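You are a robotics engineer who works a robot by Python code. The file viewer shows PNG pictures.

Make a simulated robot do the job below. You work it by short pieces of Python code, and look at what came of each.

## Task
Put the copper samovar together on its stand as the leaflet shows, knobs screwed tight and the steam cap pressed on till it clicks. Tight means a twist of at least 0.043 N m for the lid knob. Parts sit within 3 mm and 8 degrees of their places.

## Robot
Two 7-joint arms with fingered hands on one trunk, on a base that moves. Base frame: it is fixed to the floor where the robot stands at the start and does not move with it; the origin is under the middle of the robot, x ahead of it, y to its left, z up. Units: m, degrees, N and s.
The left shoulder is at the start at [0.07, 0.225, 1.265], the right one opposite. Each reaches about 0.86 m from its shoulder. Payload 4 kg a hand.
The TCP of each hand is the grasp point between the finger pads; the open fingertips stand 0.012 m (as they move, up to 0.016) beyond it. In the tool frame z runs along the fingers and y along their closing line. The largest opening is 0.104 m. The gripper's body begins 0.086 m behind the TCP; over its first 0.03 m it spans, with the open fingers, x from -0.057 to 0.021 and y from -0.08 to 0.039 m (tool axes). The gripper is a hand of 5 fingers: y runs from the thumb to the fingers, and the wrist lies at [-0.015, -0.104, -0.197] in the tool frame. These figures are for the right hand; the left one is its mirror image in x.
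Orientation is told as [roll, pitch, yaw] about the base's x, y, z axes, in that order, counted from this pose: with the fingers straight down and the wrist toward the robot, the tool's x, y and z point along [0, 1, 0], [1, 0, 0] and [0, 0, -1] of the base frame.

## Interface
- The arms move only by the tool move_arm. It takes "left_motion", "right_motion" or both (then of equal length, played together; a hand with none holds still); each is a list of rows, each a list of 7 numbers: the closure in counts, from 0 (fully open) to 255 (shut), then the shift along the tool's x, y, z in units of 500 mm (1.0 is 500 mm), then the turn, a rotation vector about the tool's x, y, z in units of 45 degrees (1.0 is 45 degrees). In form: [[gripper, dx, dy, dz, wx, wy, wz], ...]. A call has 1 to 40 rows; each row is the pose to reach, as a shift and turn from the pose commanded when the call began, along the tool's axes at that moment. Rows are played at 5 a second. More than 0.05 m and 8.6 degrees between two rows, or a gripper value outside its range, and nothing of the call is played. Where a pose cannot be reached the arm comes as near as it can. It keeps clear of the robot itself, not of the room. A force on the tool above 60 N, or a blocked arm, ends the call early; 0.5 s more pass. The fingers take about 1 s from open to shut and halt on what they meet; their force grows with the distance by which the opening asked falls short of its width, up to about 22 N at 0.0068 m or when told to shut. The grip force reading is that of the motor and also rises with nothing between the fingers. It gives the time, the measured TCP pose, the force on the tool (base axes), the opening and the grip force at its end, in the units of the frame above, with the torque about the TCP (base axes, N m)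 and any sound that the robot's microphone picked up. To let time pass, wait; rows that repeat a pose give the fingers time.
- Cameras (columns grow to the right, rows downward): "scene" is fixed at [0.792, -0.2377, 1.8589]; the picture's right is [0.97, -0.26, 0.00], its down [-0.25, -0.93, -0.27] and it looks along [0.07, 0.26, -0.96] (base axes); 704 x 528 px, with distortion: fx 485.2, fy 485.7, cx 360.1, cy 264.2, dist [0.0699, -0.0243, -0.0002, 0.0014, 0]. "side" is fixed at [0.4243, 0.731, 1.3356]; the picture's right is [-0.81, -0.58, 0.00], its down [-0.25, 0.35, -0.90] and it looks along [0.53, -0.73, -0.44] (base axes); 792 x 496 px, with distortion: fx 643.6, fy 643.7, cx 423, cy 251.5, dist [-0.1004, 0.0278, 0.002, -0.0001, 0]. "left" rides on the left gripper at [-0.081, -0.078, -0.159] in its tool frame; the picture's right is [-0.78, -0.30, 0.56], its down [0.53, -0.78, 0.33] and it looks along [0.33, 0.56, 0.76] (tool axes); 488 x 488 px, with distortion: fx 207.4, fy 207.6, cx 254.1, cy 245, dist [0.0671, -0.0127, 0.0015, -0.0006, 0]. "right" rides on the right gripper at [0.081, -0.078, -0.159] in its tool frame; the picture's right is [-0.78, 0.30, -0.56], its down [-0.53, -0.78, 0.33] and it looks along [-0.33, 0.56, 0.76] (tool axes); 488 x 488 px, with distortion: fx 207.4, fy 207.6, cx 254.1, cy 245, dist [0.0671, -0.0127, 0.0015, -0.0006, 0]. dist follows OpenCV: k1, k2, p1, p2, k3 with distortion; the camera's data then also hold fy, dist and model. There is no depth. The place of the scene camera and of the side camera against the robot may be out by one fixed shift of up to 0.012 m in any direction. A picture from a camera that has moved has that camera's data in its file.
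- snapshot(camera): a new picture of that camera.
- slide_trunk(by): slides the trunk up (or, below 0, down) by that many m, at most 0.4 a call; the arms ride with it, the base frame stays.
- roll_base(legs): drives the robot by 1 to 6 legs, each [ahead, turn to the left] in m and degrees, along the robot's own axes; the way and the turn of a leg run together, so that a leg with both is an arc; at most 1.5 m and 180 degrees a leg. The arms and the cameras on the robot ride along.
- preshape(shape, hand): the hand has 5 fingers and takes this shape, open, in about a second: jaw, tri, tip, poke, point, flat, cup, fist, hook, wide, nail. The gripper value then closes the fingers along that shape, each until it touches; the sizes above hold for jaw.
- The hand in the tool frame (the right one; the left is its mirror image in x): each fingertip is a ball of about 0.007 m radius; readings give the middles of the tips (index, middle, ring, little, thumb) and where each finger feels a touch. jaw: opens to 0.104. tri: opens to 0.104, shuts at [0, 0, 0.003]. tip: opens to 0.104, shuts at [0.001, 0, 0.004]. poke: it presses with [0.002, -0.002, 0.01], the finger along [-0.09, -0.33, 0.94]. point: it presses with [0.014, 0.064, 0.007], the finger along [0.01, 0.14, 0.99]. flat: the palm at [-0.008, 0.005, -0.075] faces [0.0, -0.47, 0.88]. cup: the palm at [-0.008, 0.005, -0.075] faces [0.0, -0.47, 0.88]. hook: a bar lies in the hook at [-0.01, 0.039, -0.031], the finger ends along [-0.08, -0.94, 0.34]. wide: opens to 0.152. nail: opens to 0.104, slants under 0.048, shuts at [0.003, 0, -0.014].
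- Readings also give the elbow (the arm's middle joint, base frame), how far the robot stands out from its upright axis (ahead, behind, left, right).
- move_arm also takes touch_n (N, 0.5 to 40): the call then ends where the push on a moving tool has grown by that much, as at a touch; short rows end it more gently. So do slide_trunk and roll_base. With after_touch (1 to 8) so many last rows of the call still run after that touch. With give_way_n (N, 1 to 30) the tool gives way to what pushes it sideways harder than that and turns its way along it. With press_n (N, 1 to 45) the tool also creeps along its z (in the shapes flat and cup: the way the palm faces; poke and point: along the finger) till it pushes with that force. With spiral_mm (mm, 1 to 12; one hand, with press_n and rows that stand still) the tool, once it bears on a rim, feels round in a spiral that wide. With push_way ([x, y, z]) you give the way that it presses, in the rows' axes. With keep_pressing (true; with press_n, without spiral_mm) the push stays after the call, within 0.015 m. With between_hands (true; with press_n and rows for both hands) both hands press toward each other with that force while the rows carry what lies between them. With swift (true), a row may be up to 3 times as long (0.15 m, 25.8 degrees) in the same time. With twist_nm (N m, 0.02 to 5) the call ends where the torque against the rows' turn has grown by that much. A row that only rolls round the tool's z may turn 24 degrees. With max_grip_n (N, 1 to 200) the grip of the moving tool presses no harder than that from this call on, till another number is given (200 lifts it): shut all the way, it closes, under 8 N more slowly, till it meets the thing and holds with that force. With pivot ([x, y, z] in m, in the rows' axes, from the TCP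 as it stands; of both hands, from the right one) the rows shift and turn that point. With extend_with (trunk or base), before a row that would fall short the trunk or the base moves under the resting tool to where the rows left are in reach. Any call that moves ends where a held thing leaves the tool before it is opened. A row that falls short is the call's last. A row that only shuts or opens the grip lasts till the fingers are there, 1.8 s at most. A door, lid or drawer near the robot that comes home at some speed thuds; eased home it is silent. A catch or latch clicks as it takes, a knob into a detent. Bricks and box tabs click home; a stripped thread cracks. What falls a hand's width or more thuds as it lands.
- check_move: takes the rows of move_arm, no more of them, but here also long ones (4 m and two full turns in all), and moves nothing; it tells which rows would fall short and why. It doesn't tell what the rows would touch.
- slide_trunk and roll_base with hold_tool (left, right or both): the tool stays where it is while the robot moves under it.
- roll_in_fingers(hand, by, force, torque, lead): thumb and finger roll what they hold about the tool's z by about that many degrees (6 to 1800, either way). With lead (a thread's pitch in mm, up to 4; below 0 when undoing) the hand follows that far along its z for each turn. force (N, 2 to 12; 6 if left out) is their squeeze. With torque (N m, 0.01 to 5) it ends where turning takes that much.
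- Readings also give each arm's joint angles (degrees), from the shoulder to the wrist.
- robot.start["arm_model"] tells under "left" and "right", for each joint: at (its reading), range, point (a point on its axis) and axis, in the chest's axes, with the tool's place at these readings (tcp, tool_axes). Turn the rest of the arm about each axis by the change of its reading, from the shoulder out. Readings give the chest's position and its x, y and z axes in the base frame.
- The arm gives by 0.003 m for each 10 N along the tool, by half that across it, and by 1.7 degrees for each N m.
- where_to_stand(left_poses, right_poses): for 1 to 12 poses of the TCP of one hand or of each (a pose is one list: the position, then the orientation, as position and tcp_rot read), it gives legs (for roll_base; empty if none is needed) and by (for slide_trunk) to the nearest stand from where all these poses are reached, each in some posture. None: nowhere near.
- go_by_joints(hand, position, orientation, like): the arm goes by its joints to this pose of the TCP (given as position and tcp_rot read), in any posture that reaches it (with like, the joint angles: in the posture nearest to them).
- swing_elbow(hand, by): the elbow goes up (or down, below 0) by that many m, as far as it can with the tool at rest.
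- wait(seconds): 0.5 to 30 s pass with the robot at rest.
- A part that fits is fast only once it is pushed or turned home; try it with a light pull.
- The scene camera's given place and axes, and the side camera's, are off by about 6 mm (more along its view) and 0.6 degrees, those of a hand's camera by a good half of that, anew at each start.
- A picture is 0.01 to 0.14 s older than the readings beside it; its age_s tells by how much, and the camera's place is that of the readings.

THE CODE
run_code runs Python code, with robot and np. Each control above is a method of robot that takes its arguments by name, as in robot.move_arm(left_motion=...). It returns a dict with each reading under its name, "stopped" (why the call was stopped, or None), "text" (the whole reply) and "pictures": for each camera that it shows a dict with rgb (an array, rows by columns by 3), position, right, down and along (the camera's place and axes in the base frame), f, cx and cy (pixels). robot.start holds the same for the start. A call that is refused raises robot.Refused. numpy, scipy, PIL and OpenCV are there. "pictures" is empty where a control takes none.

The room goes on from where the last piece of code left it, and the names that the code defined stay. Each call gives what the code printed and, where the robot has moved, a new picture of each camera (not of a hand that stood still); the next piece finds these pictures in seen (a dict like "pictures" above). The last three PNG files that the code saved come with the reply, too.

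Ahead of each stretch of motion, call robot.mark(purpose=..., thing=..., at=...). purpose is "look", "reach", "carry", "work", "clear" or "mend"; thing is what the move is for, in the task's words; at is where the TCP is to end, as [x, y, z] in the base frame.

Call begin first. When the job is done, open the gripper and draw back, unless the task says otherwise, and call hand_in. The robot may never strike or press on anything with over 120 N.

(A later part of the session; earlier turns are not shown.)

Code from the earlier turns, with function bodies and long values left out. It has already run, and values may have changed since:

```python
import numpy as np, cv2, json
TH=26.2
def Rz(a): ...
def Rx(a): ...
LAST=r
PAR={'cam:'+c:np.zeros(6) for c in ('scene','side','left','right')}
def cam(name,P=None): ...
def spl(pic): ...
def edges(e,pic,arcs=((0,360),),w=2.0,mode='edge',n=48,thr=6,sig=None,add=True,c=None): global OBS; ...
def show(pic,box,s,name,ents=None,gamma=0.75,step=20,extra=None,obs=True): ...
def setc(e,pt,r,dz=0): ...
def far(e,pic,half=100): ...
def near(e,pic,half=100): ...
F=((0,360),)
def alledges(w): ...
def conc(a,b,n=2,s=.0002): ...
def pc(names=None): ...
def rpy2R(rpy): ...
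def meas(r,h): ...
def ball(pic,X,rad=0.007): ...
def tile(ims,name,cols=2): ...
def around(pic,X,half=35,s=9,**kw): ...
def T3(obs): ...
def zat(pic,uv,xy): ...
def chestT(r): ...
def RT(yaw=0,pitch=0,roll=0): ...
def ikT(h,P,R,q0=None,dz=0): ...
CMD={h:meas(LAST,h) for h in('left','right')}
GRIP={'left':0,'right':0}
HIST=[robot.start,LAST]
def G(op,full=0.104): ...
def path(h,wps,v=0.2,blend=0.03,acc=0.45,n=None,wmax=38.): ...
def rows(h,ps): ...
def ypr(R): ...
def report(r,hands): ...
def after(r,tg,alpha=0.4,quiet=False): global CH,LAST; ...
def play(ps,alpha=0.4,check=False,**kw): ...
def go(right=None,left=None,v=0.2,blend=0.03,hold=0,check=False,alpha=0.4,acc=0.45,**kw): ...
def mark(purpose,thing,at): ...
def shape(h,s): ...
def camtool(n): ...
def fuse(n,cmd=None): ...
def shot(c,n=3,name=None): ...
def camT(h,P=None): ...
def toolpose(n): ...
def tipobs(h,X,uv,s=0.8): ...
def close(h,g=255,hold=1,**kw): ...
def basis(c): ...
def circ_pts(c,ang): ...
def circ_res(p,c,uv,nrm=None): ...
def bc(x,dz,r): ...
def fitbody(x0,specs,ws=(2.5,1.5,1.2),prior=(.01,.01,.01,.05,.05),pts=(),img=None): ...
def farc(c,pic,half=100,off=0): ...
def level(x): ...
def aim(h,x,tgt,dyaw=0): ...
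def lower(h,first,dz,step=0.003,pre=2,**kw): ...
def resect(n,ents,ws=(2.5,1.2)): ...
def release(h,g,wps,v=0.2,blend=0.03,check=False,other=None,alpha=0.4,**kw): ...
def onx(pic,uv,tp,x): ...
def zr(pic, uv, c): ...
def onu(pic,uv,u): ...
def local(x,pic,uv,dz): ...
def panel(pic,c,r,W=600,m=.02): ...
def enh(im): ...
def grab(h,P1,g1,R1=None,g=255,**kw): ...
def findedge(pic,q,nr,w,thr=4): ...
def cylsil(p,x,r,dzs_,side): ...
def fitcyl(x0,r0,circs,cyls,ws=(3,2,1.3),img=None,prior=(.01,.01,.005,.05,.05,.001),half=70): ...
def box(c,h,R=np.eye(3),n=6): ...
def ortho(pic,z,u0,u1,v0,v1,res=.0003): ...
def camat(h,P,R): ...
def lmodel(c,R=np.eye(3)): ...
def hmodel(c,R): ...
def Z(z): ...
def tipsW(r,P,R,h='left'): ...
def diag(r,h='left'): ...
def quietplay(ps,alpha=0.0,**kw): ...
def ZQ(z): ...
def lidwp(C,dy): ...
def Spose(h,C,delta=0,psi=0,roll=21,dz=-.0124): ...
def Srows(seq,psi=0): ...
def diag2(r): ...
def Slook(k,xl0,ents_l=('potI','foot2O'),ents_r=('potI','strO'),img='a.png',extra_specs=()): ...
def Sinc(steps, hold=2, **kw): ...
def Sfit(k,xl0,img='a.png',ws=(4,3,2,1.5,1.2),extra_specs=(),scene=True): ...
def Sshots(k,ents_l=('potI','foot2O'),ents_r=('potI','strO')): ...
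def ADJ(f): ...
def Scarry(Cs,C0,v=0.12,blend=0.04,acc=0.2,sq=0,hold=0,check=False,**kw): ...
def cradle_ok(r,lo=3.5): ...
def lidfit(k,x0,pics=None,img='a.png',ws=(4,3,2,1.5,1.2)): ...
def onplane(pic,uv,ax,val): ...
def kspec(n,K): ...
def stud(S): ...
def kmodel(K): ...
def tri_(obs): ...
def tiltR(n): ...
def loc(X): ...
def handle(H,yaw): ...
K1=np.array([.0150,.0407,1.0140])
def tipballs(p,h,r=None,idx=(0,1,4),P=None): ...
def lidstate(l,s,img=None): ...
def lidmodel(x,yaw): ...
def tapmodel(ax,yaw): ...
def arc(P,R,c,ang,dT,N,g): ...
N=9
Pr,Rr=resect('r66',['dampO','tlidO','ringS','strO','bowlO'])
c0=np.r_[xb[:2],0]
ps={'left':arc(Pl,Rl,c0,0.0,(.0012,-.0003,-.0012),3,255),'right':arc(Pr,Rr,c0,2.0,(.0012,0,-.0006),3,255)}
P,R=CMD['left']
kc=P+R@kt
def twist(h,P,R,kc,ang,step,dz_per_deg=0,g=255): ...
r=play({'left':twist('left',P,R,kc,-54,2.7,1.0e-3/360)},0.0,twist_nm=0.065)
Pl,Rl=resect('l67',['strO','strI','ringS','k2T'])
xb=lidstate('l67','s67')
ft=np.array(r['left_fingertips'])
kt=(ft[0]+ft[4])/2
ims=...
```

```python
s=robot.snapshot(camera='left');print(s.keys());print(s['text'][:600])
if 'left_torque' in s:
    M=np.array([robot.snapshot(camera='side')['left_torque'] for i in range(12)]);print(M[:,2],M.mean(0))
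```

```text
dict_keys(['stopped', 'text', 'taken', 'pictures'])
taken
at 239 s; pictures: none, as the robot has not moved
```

```python
Ms=[]
for i in range(3):
    r=robot.wait(seconds=0.5);Ms.append(Rz(-TH)@r['left_torque']);print(Ms[-1].round(2),(Rz(-TH)@r['left_mean force']).round(2),(Rz(-TH)@r['right_mean force']).round(2),r['left_fingertips'][0],r['left_fingertips'][4],r['left_touch'])
after(r,{},quiet=True)
free=np.array([h['left_torque'][2] for h in HIST if h.get('left_gripper_force',9)<0.5 and not h.get('left_touch')]);print(len(free),free.mean(),free.std(),free[-12:])
```

```text
[0.02 0.08 0.11] [0.26 0.56 1.11] [-0.58 -0.27  1.02] [-0.0017, 0.0136, 0.0037] [-0.0022, -0.0192, 0.0027] [[-0.0005, 0.0096, 0.0045], None, None, None, [-0.002, -0.0156, 0.0033]]
[ 0.02 -0.01  0.08] [-0.34  1.28  1.84] [-0.79 -0.75  1.01] [-0.0017, 0.0136, 0.0037] [-0.0022, -0.0192, 0.0027] [[-0.0018, 0.0102, 0.0041], None, None, None, [-0.0024, -0.0149, 0.0031]]
[ 0.02 -0.02  0.08] [-0.01  0.85  2.05] [-0.98 -0.27  0.71] [-0.0017, 0.0136, 0.0037] [-0.0003, -0.0197, 0.0028] [[-0.0013, 0.0096, 0.0043], None, None, None, [-0.0015, -0.0147, 0.0036]]
61 -0.0031147540983606564 0.020044293869897516 [-0.02 -0.06 -0.02  0.01  0.    0.02  0.    0.01  0.02 -0.02 -0.02 -0.01]
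at 241 s; pictures: scene, side
```

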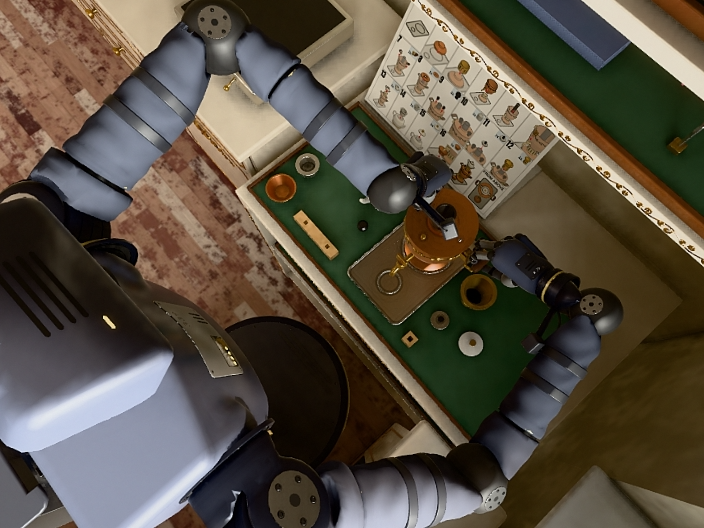

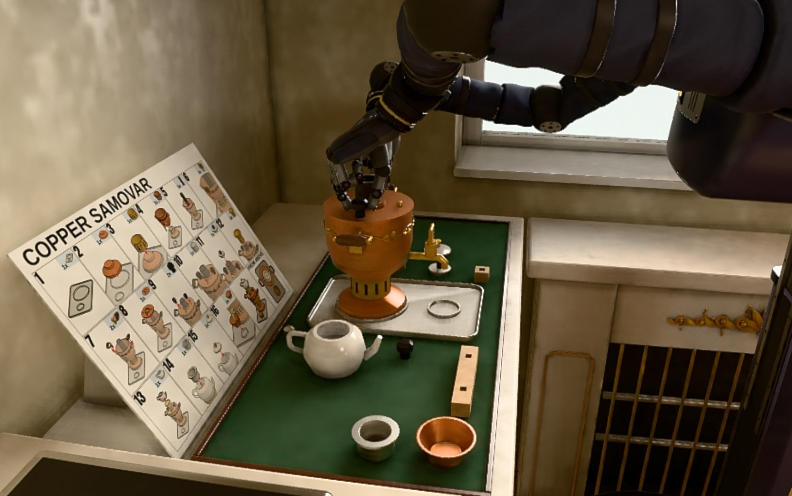

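```python
CMD['left']=toolpose('l67');CMD['right']=meas(LAST,'right');GRIP['left']=255;GRIP['right']=255
Pl,Rl=CMD['left'];Pr,Rr=CMD['right']
K2=np.array([-.0825,.1275,.8345])
mark('reach','second lid knob',(K2[0],K2[1],.852))
gl,gr=G(0.036),G(0.030)
GRIP['left']=gl;GRIP['right']=gr
Rk=RT(-35)
wl=[(Pl+[0,0,.035],Rl),((-.075,.105,1.045),RT(-20)),((-.108,.135,.99),Rk),((-.105,.134,.895),Rk),((K2[0]-.001,K2[1],.854),Rk)]
wr=[(Pr-0.04*Rr[:,2],Rr),((-.06,-.19,1.01),RT(70,-8)),((-.098,-.212,.985),RT(55))]
pl=path('left',wl,0.2,0.025);pr=path('right',wr,0.12,0.02)
print(len(pl),len(pr))
pr=pr+[pr[-1]]*(len(pl)-len(pr))
ps={'left':[(Pl,Rl,gl)]+pl,'right':[(Pr,Rr,gr)]+pr}
play(ps,check=True)
```

```text
13 9
every row is in reach
left fingertips at the last pose, as now bent (base frame): [[0.91, 0.115, 0.85], [0.896, 0.127, 0.913], [0.896, 0.144, 0.919], [0.897, 0.156, 0.924], [0.876, 0.12, 0.851]]
right fingertips at the last pose, as now bent (base frame): [[1.026, -0.18, 0.981], [1.044, -0.182, 0.981], [1.058, -0.202, 1.05], [1.069, -0.206, 1.055], [1.03, -0.207, 0.982]]
at 241 s; pictures: scene, side
```

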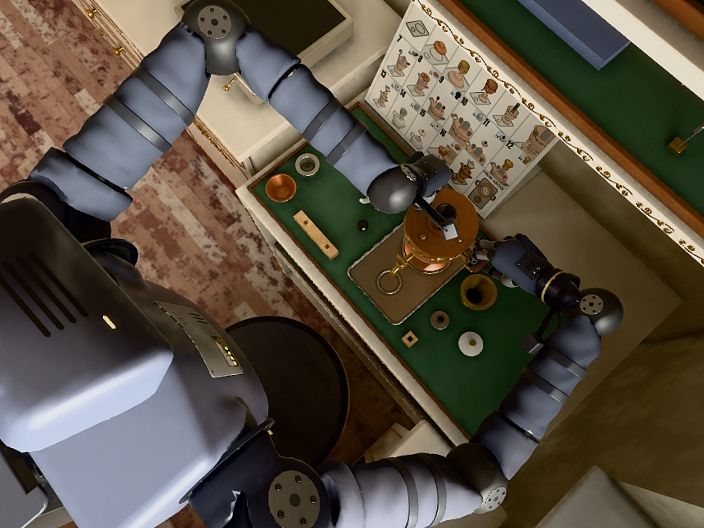

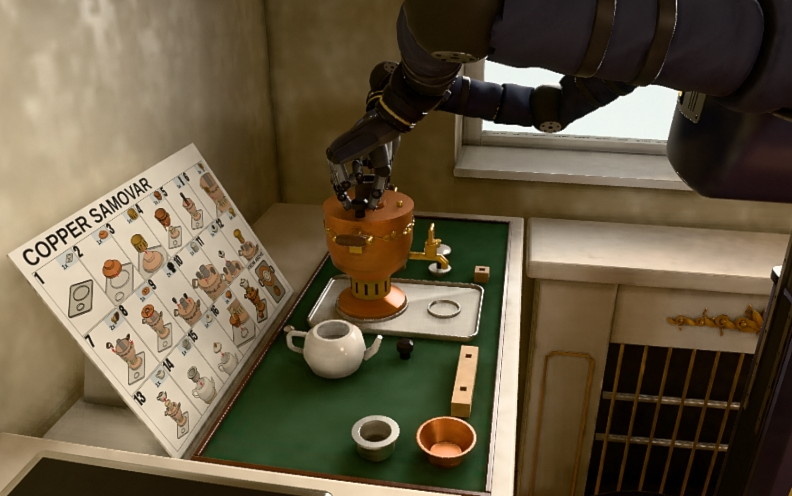

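```python
r=play(ps)
for c,n in [('left','l68'),('right','r68'),('side','s68'),('scene','c68')]: shot(c,6,n)
resect('r68',['dampO','tlidO','ringS','strO','bowlO'])
resect('l68',['ringS','foot2O'])
xb=fitbody(np.r_[-.0016,-.0075,.9874,0,0],[(0,.0701,'c68',[(0,360)]),(0.0428,.0163,'c68',None),(0,.0701,'s68',[(0,360)]),(0,.0701,'r68',[(90,360)])],ws=(3,2,1.5,1.2),prior=(.02,.02,.02,.2,.2))
ims=[around('l68',K2,35,10,extra=kmodel(K2)+tipballs('l68','left',idx=(0,4),P=toolpose('l68')),gamma=.5),around('r68',xb[:3],55,6.3,extra=lidmodel(xb,0)+[bc(xb,0,.0701)]),around('c68',xb[:3]+[-.02,0,-.02],65,5.3,extra=lidmodel(xb,0)+[bc(xb,0,.0701)]+tapmodel(xb,0.4)),around('s68',xb[:3],55,6.3,extra=lidmodel(xb,0)+[bc(xb,0,.0701)]+kmodel(xb[:3]+[0,.049,.027]))]
tile(ims,'a.png')
```

```text
left miss mm [-0.9  0.9  0.3] deg [0.15 0.39 0.5 ]
right miss mm [-0.9 -0.5  0.1] deg [0.2  0.11 0.3 ]
t 244.6 stopped: None
   left joints allow a turn about the tool's z of: [30.0, -140.0]
   right joints allow a turn about the tool's z of: [90.0, -170.0]
left P [-84.4 128.4 854.3] ypr [-34.5   0.4  -0.1] F [-0.1  0.6 -0.2] M [-0.04  0.02  0.  ] open 0.0357 grip 0.1 tip q [81.3, 37.3, -120.2, 109.4, 28.2, -39.4, 72.3]
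right P [ -98.9 -212.5  985.1] ypr [55.3 -0.1  0.2] F [ 0.4  0.4 -0.1] M [ 0.01  0.02 -0.02] open 0.0297 grip 0.2 tri q [22.8, 60.4, -22.7, 115.7, 79.2, -69.1, -20.9]
r68 tool [ -97.4 -212.7  984.7] [55.23 -0.06  0.05] corr [ 0.6  0.6 -0.1]
l68 tool [-84.9 127.9 853.5] [-34.56   0.43  -0.09] corr [ 0.4  0.  -0.3]
pos [ -1.1  -7.9 987.8] tilt deg [-0.2  0.2] sd [0.2 0.2 0.2] [0.2 0.2] res [('c68', 45, 0.12), ('c68', 48, 0.32), ('s68', 41, 0.19), ('r68', 33, 0.15)]
at 245 s; pictures: scene, right, left, side, a.png
```

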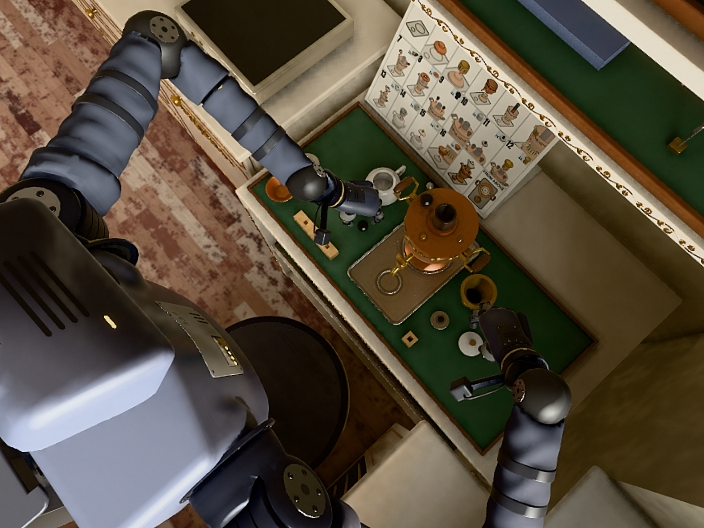

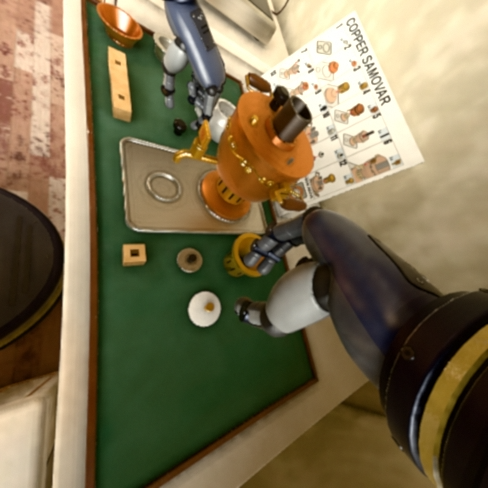

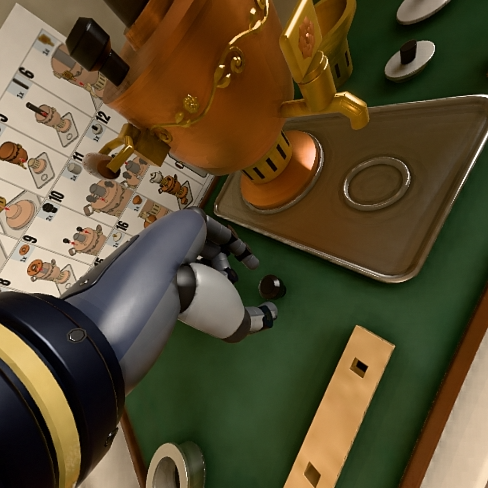

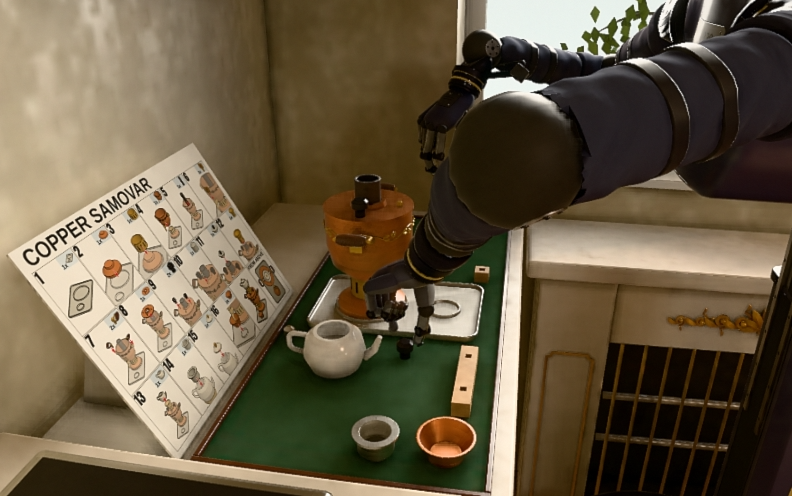

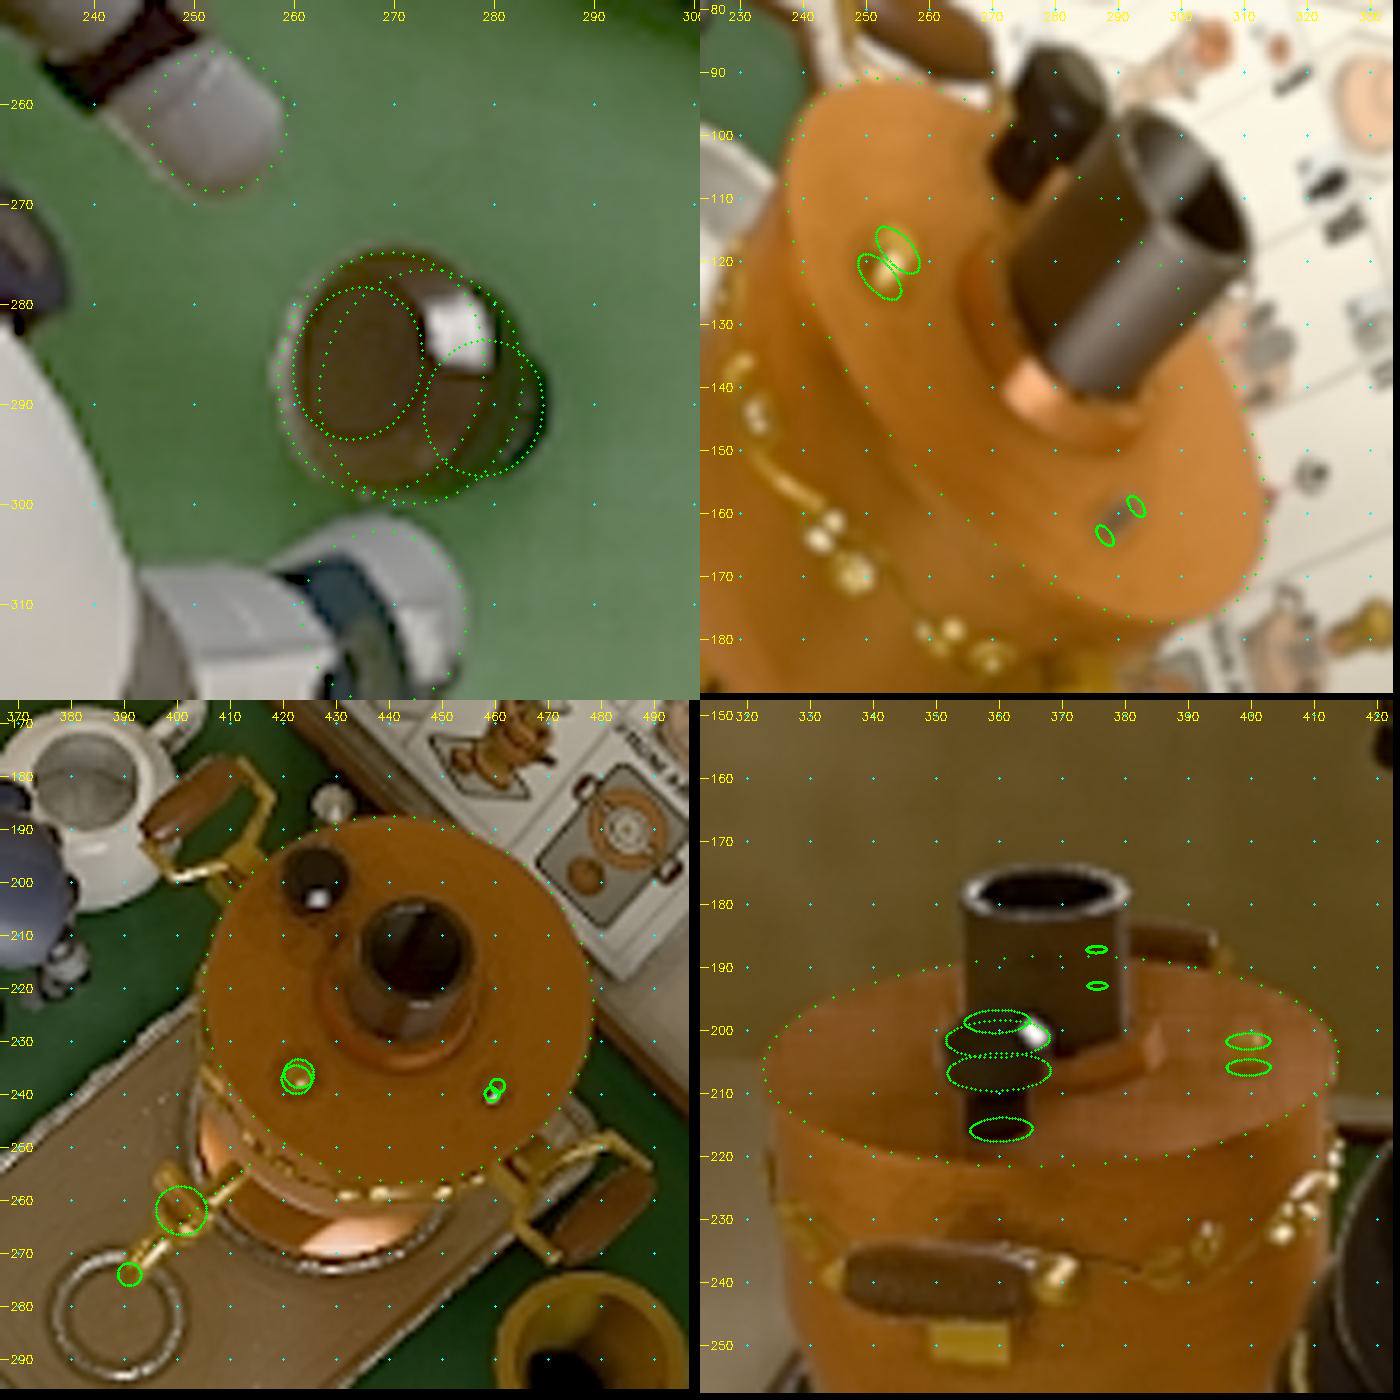

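```python
for s in ['s56','s58','s63','s68']:
    print(s);fitbody(np.r_[-.0016,-.0075,.987,0,0],[(0,.0701,s,[(0,200)])],ws=(2,1.5,1.2),prior=(.01,.0003,.01,.005,.005))
for s in ['r56','r58','r63','r68']:
    print(s);fitbody(np.r_[-.0016,-.0075,.987,0,0],[(0,.0701,s,[(120,360)])],ws=(2,1.5,1.2),prior=(.01,.01,.01,.005,.005))
a=show('l68',(50,0,190,190),5,None,ents=[],obs=False,step=10,gamma=.55)
b=show('l68',(220,110,340,230),6.5,None,ents=['foot2O','neck2O','ringB'],obs=False,step=10,gamma=.6)
tile([a,b],'a.png')
xk=fitbody(np.r_[K2,0,0],kspec('l68',K2),ws=(1.5,1.2),prior=(.003,.003,.0003,.002,.002))
```

```text
s56
pos [ -2.6  -7.5 988.3] tilt deg [-0.  0.] sd [0.4 0.4 0.4] [0.3 0.3] res [('s56', 25, 0.08)]
s58
pos [ -2.6  -7.5 988.4] tilt deg [-0. -0.] sd [0.4 0.4 0.4] [0.3 0.3] res [('s58', 26, 0.08)]
s63
pos [  0.6  -7.5 986.6] tilt deg [-0. -0.] sd [0.4 0.4 0.4] [0.3 0.3] res [('s63', 27, 0.1)]
s68
pos [ -0.8  -7.5 987.9] tilt deg [-0.  0.] sd [0.4 0.4 0.4] [0.3 0.3] res [('s68', 25, 0.1)]
r56
pos [ -2.   -7.8 986.6] tilt deg [-0.1  0.2] sd [1.  1.2 0.9] [0.3 0.4] res [('r56', 30, 0.1)]
r58
pos [ -1.7  -7.9 985.8] tilt deg [-0.   0.3] sd [1.  1.1 0.8] [0.3 0.4] res [('r58', 31, 0.13)]
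r63
pos [ -1.1  -4.9 988.4] tilt deg [-0.   0.5] sd [1.  1.3 0.9] [0.3 0.4] res [('r63', 28, 0.12)]
r68
pos [ -0.7  -7.4 987.3] tilt deg [-0.   0.2] sd [0.9 1.  0.8] [0.3 0.4] res [('r68', 30, 0.12)]
pos [-84.8 127.3 838. ] tilt deg [0. 0.] sd [1.  0.3 1.7] [0.1 0.2] res [('l68', 47, 0.29), ('l68', 22, 0.37), ('l68', 12, 0.47), ('l68', 15, 0.38)]
at 245 s; pictures: a.png
```

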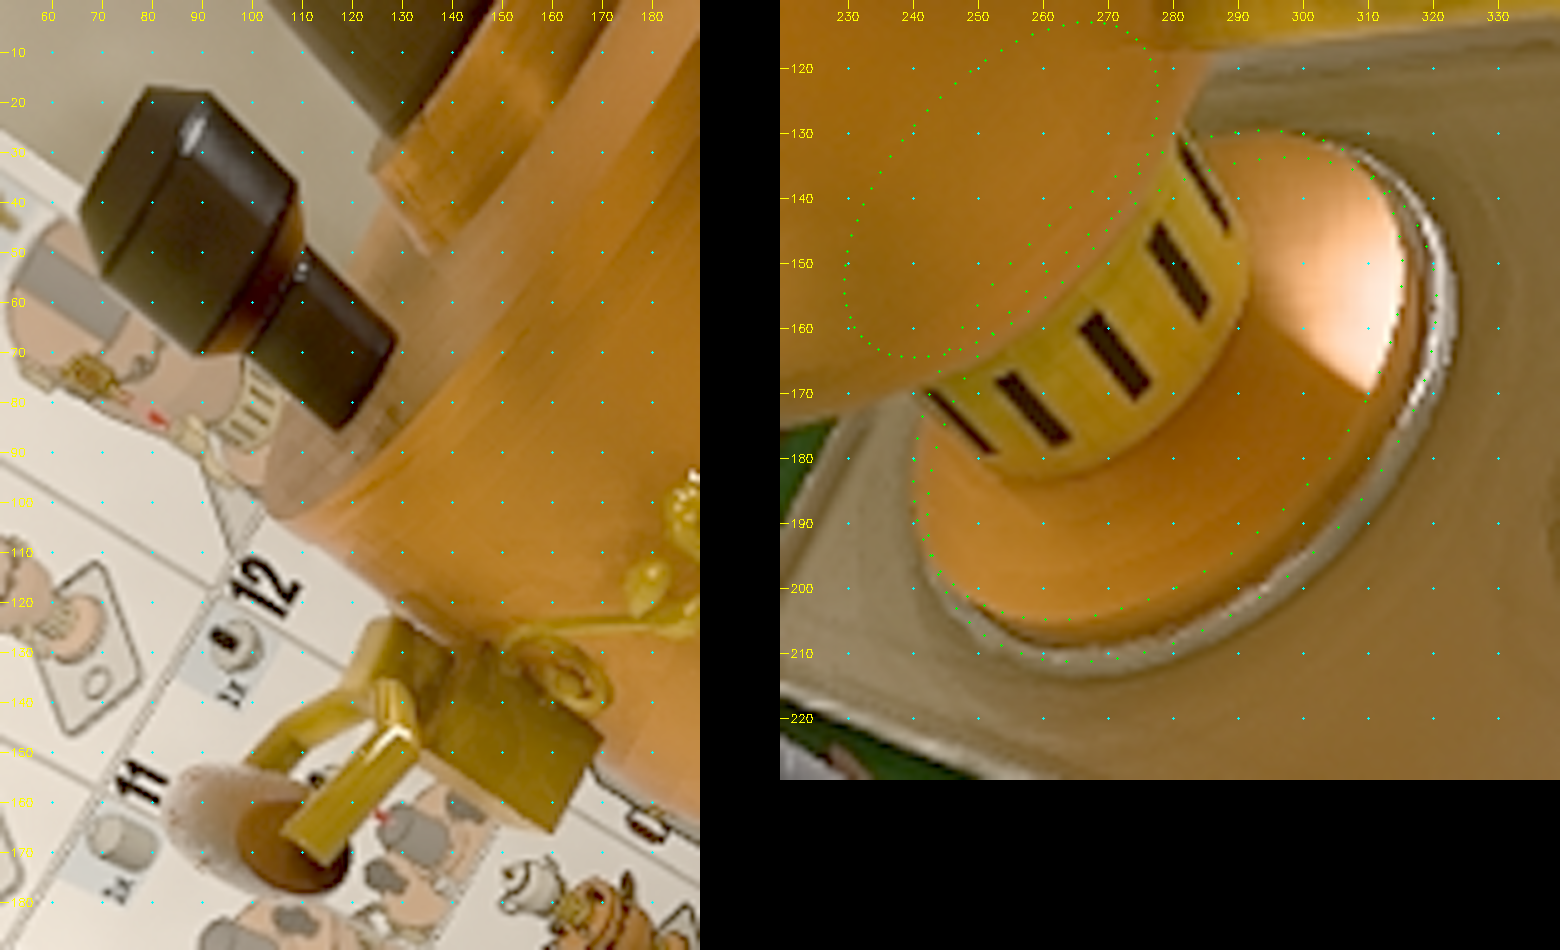

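```python
CMD['left']=toolpose('l68')
Pg=np.array([K2[0],K2[1]-.0002,.8298]);Rk=RT(-35)
mark('reach','second lid knob',Pg)
P,R=CMD['left']
ps=[(P+(Pg-P)*np.array([.8,.8,.35]),Rk,G(0.036)),(P+(Pg-P)*np.array([1,1,.8]),Rk,G(0.036)),(Pg,Rk,G(0.034)),(Pg,Rk,255)]
r=play({'left':ps},0.0,max_grip_n=10);print(r['left_fingertips'])
```

```text
left miss mm [1.7 0.3 0.6] deg [-0.14 -0.02 -0.1 ]
t 247.0 stopped: None
   left_touch: [[0.0, 0.0103, 0.0042], -, -, -, [0.0004, -0.0138, 0.0034]]
   left joints allow a turn about the tool's z of: [360.0, -140.0]
left P [-80.8 127.6 830.4] ypr [-35.1  -0.1  -0.1] F [-0.9  0.5 -0.2] M [-0.    0.02 -0.03] open 0.0179 grip 10.1 tip q [77.3, 36.5, -119.4, 106.0, 24.7, -37.6, 72.6]
[[-0.0002, 0.015, 0.0044], [0.0081, -0.0027, -0.053], [0.0241, -0.0065, -0.062], [0.0361, -0.0077, -0.0672], [0.0006, -0.0197, 0.0029]]
at 247 s; pictures: scene, left, side
```

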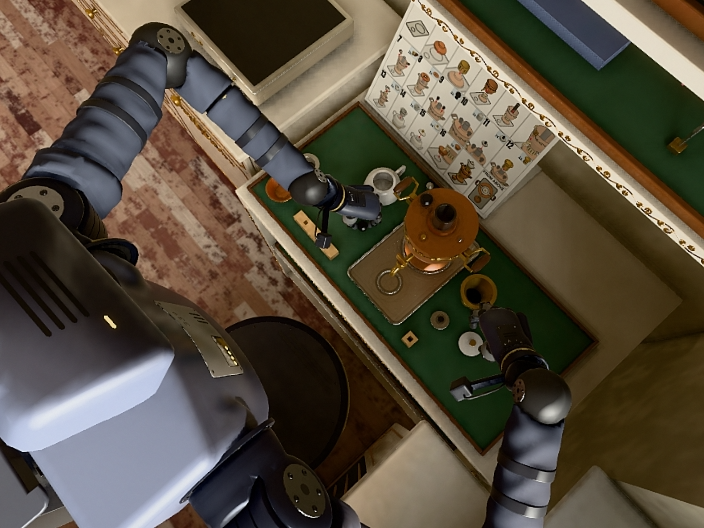

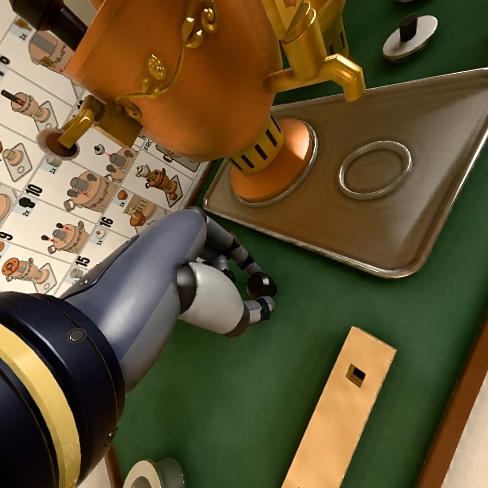

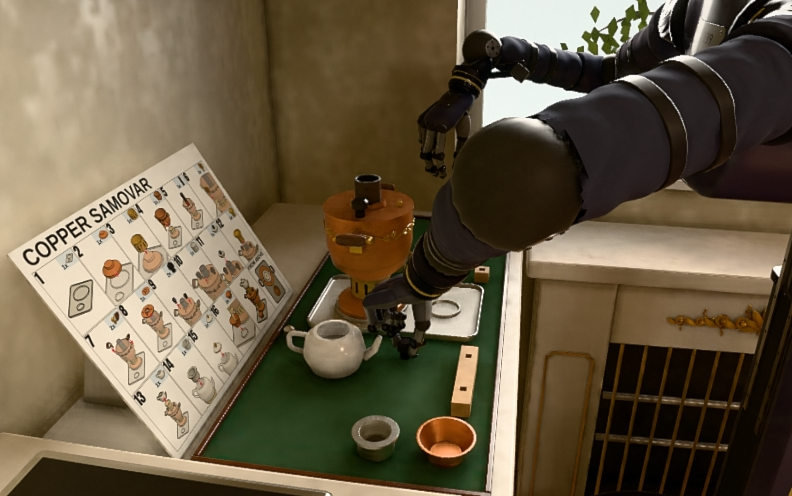

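```python
SR=np.array([-.0011,-.0571,.9974])
Ph=np.array([SR[0]+.0023,SR[1],1.0275]);Rh=RT(0)
mark('carry','second lid knob',Ph)
P,R=CMD['left']
wl=[(P+[-.003,0,.03],R),((-.105,.133,.895),R),((-.108,.125,1.0),RT(-28)),((-.095,.05,1.047),RT(-15)),((-.055,-.052,1.043),RT(-2)),((Ph[0]-.004,Ph[1],1.037),Rh),(Ph,Rh)]
r=go(left=wl,v=0.2,blend=0.025)
print(r['left_fingertips'])
for c,n in [('left','l69'),('right','r69'),('side','s69')]: shot(c,8,n)
PAR['c:lid3O'][:3]=[-.0010,-.0077,.9872];PAR['c:pipeI'][:3]=[-.0010,-.0076,1.0299]
resect('r69',['dampO','tlidO','ringS','strO','bowlO'])
Pl,Rl=resect('l69',['ringS','dampO',('lid3O',[(170,360),(0,10)])])
K=Pl+Rl@np.array([0,-.0023,-.0045])
ims=[around(p,SR+[0,0,.015],h,350/h,extra=kmodel(K)+stud(SR)+[PAR['c:lid3O'],PAR['c:pipeI']],gamma=.55) for p,h in[('l69',35),('r69',35),('s69',30)]]
tile(ims,'a.png')
```

```text
left miss mm [1.5 1.3 2.1] deg [ 0.1 -0.3  0. ]
t 250.3 stopped: None
   left_touch: [[0.0002, 0.0108, 0.004], -, -, -, [-0.0001, -0.0133, 0.0031]]
   left joints allow a turn about the tool's z of: [130.0, -60.0]
left P [   2.7  -55.8 1029.6] ypr [-0.  -0.3  0.1] F [-0.3  1.2 -0.3] M [-0.    0.01 -0.01] open 0.0164 grip 9.4 tip q [96.5, 0.7, -104.5, 85.0, 59.4, -74.2, 91.9]
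[[0.0006, 0.0146, 0.0046], [0.0073, -0.0021, -0.0589], [0.0246, -0.0037, -0.0665], [0.0378, -0.0051, -0.0701], [0.0002, -0.0185, 0.0032]]
r69 tool [ -97.4 -212.8  984.6] [55.24 -0.04  0.06] corr [ 0.5  0.6 -0.1]
l69 tool [   1.9  -56.9 1028.5] [-0.05 -0.39  0.13] corr [-0.  -0.1 -0.6]
at 250 s; pictures: scene, left, side, a.png
```

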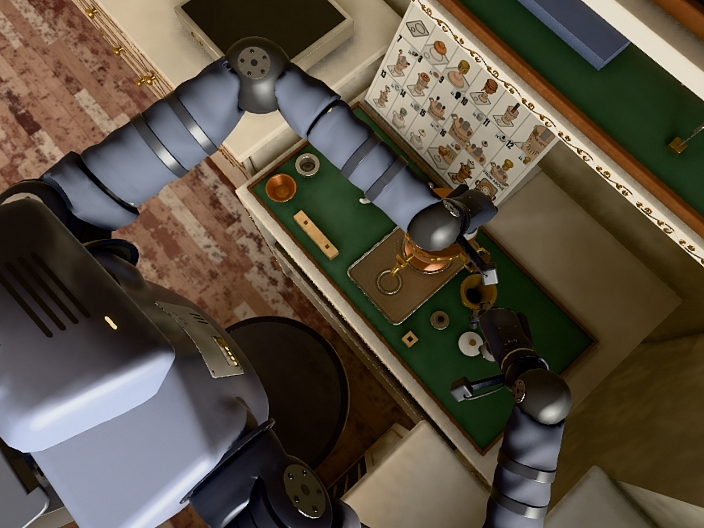

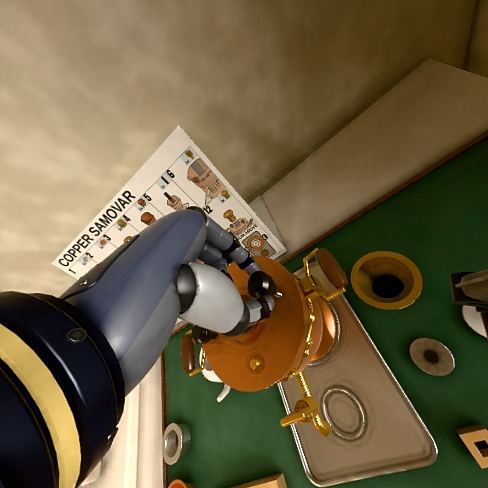

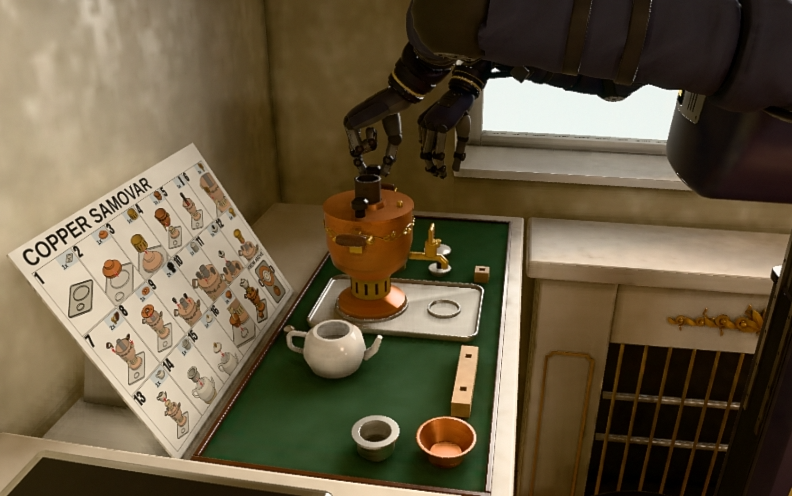

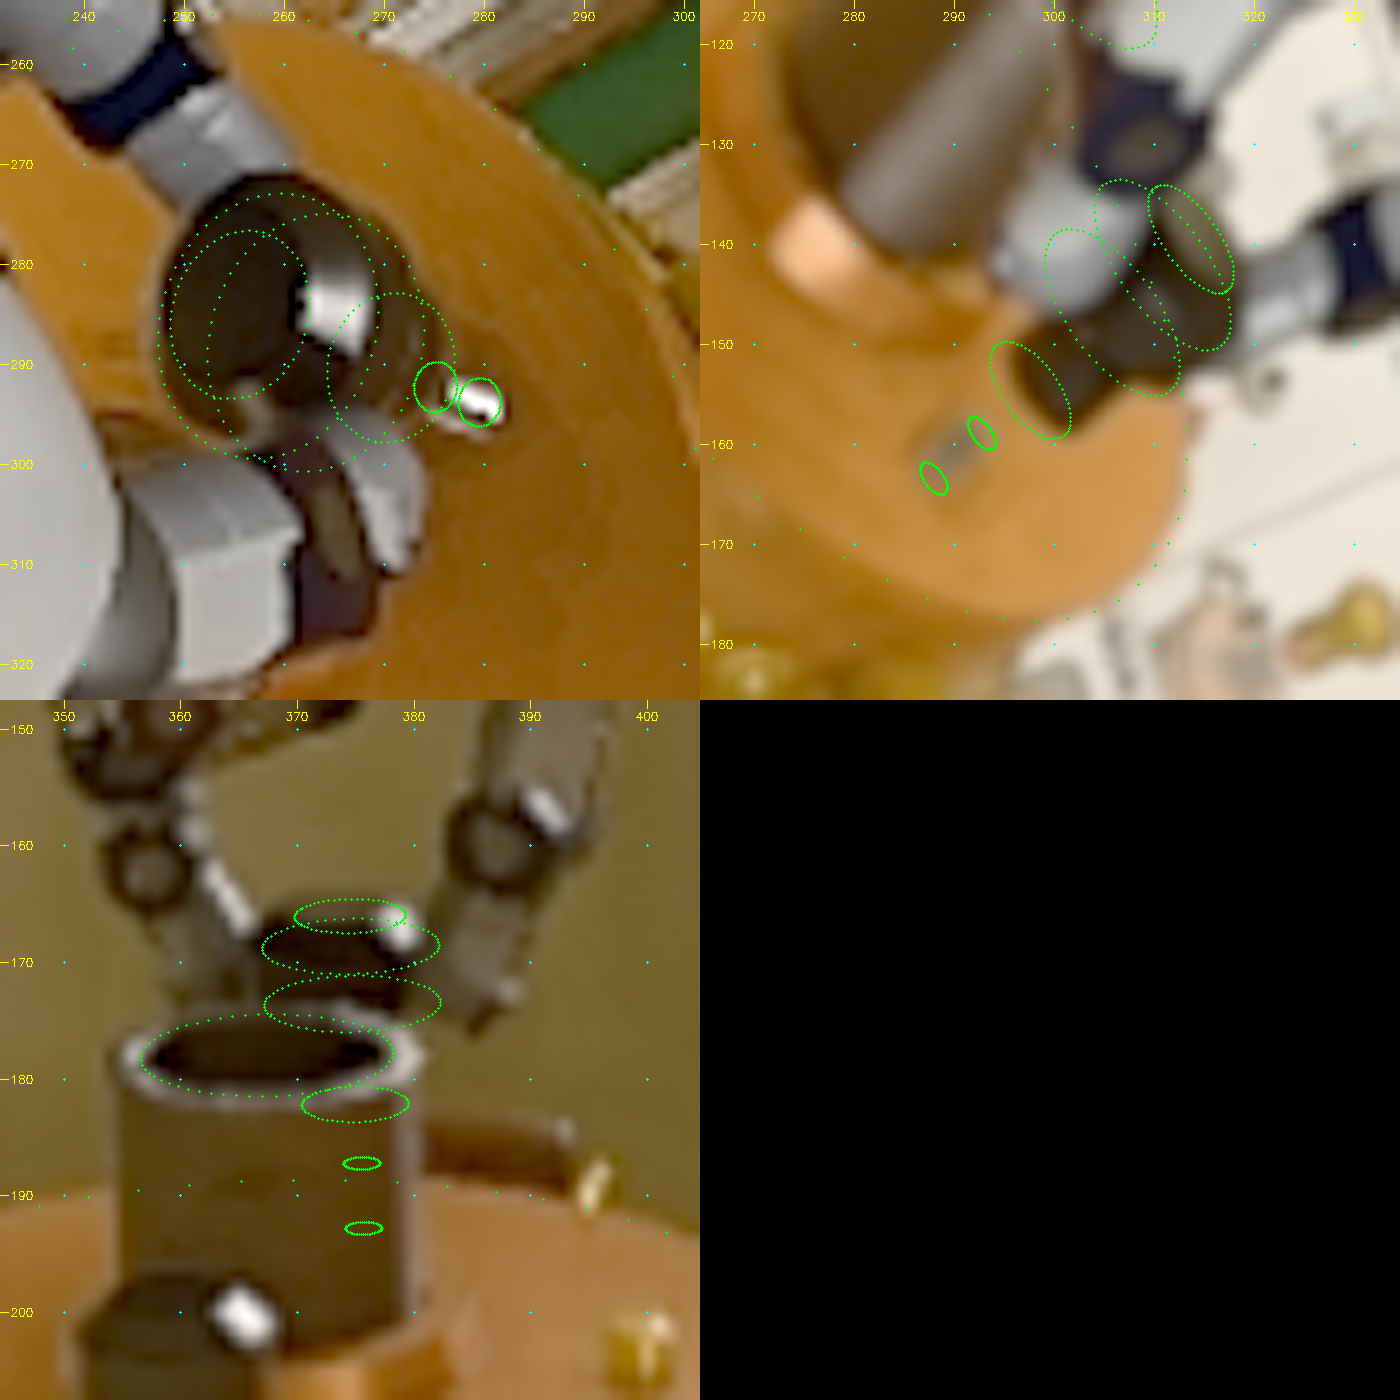

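```python
K0=K+[.0013,0,.0004]
def camaz(n,K): 
    p=cam(n);return np.degrees(np.arctan2(p['position'][1]-K[1],p['position'][0]-K[0]))
a=camaz('l69',K0);b=camaz('r69',K0);print(a,b)
sp=[(0,.0075,'l69',F,dict(thr=2)),(-.0043,.012,'l69',((a+100,a+260),),dict(thr=3)),(-.0125,.012,'l69',((a+45,a+85),),dict(thr=3)),(-.027,.0073,'l69',((a-35,a+65),),dict(thr=3)),
    (-.027,.0073,'r69',((b-88,b+88),),dict(thr=3)),(-.020,.0073,'r69',((b-94,b-84),(b+84,b+94)),dict(thr=3,n=120)),(0,.0075,'r69',F,dict(thr=2))]
xk=fitbody(np.r_[K0,0,0],sp,ws=(1.5,1.2),prior=(.003,.003,.002,.03,.03),img='a.png')
print('bottom',(bc(xk,-.027,0)[:3]*1e3).round(1),'in tool',(Rl.T@(xk[:3]-Pl)*1e3).round(1))
ims=[around(p,SR+[0,0,-.003],h,350/h,extra=stud(SR),gamma=.7,step=5) for p,h in[('l69',12),('r69',12)]]
tile(ims,'b.png')
```

```text
-134.27126044974997 -140.46457877228661
pos [   0.6  -57.9 1034.7] tilt deg [-1.3 -1.4] sd [0.3 0.3 0.2] [0.7 0.7] res [('l69', 47, 0.62), ('l69', 22, 0.33), ('l69', 6, 0.12), ('l69', 14, 0.18), ('r69', 24, 0.11), ('r69', 8, 0.55), ('r69', 46, 0.35)]
bottom [   1.2  -57.3 1007.7] in tool [-1.  -1.3 -6.1]
at 250 s; pictures: a.png, b.png
```

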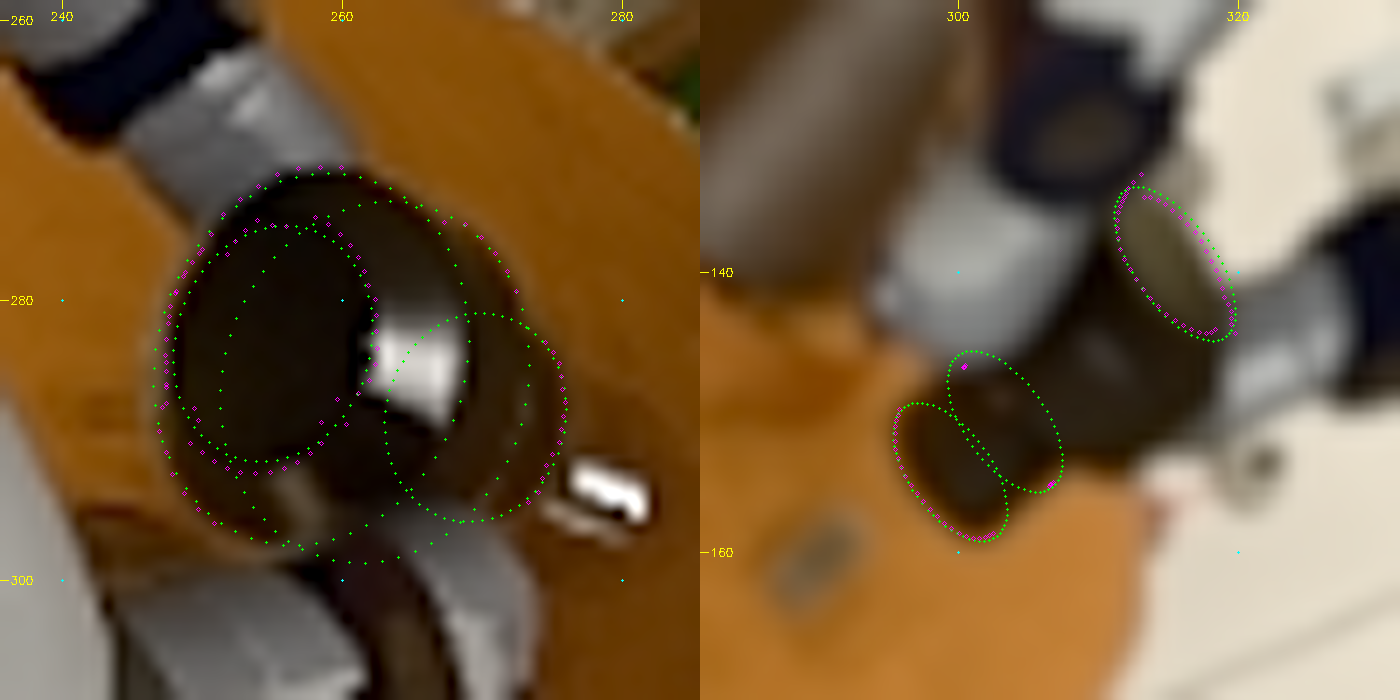

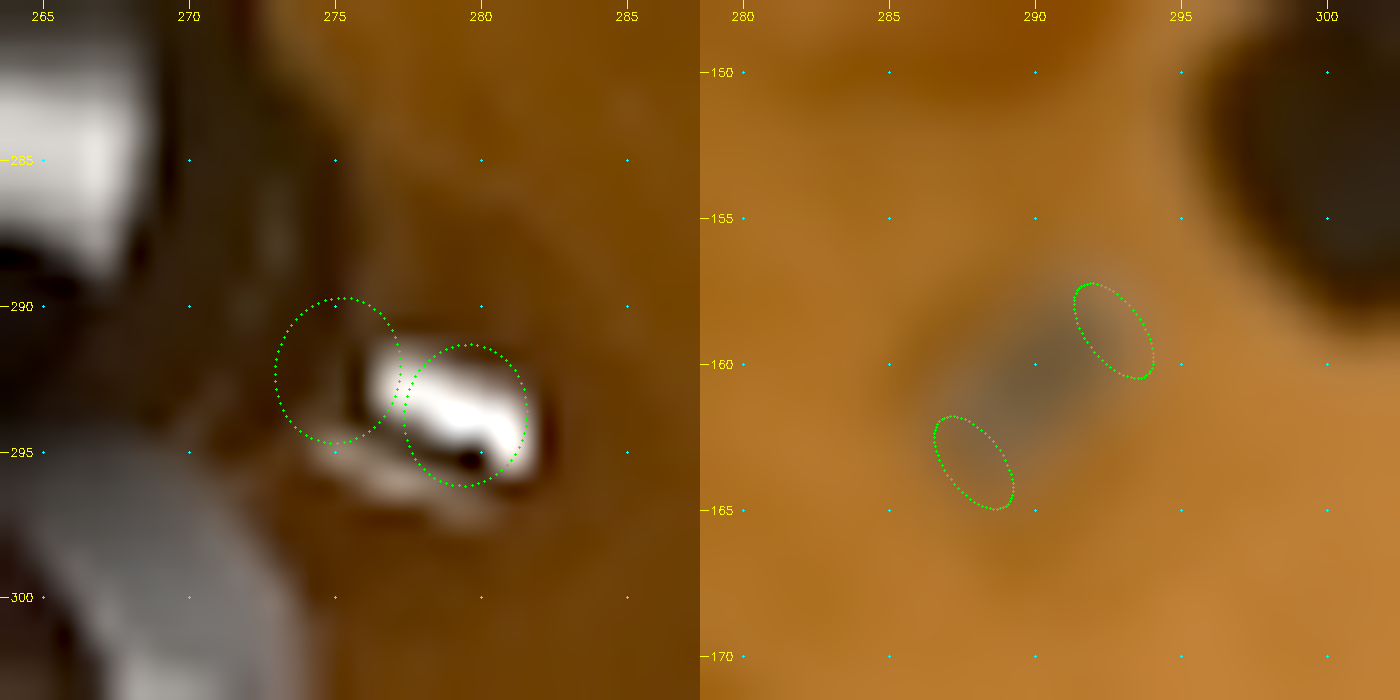

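```python
CMD['left']=(Pl,Rl)
x=np.r_[0.0009,-.0574,1.0342,np.radians(-0.9),np.radians(-0.8)]
S=np.array([-.0017,-.0567])
first=aim('left',x,(S[0],S[1],1.0295))
print(first[0],ypr(first[1]))
mark('carry','second lid knob',(first[0][0],first[0][1],1.010))
r=lower('left',first,0.017,0.0025,pre=2,touch_n=3)
print(r['left_fingertips'])
for c,n in [('left','l70'),('right','r70')]: shot(c,8,n)
resect('r70',['dampO','tlidO','ringS','strO','bowlO'])
Pl,Rl=resect('l70',['ringS','dampO',('lid3O',[(170,360),(0,10)])])
Kt=Rl.T@np.zeros(3)+np.array([-.0005,-.0013,-.0055]);K=Pl+Rl@Kt;print(K)
SR=np.r_[S,.9974]
ims=[around(p,SR+[0,0,.01],h,350/h,extra=kmodel(K)+stud(SR)+[PAR['c:lid3O'],PAR['c:pipeI']],gamma=.55) for p,h in[('l70',30),('r70',25)]]
tile(ims,'a.png')
```

```text
[-0.0008 -0.0563  1.0238] [-0.0506  0.5048 -0.6664]
left miss mm [1.9 0.3 4.5] deg [-0.23 -0.   -0.05]
t 252.7 stopped: stopped in row 9 (left hand): the force on the tool changed by as much as was asked; the commanded pose now lies on the row's line, as far along as the tool got
   left_touch: [[0.0006, 0.011, 0.0062], -, -, -, [-0.0003, -0.0132, 0.0031]]
   left joints allow a turn about the tool's z of: [130.0, -60.0]
   stopped in row 9 (left hand): the force on the tool changed by as much as was asked; the commanded pose now lies on the row's line, as far along as the tool got
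left P [   1.1  -55.9 1011.3] ypr [-0.1  0.5 -0.9] F [-0.5  0.3  1. ] M [-0.04 -0.07  0.02] open 0.016 grip 9.9 tip q [94.8, 1.0, -105.8, 85.0, 58.4, -72.2, 93.2]
[[0.0006, 0.0146, 0.0046], [0.0073, -0.0021, -0.0589], [0.0246, -0.0037, -0.0665], [0.0378, -0.0051, -0.0701], [0.0002, -0.0185, 0.0032]]
r70 tool [ -97.5 -212.6  984.5] [55.24 -0.04  0.07] corr [ 0.6  0.6 -0.2]
l70 tool [  -0.6  -56.9 1011.1] [-0.07  0.51 -0.98] corr [-0.2 -0.2 -0.1]
[-0.0018 -0.0573  1.0166]
at 253 s; pictures: scene, left, side, a.png
```

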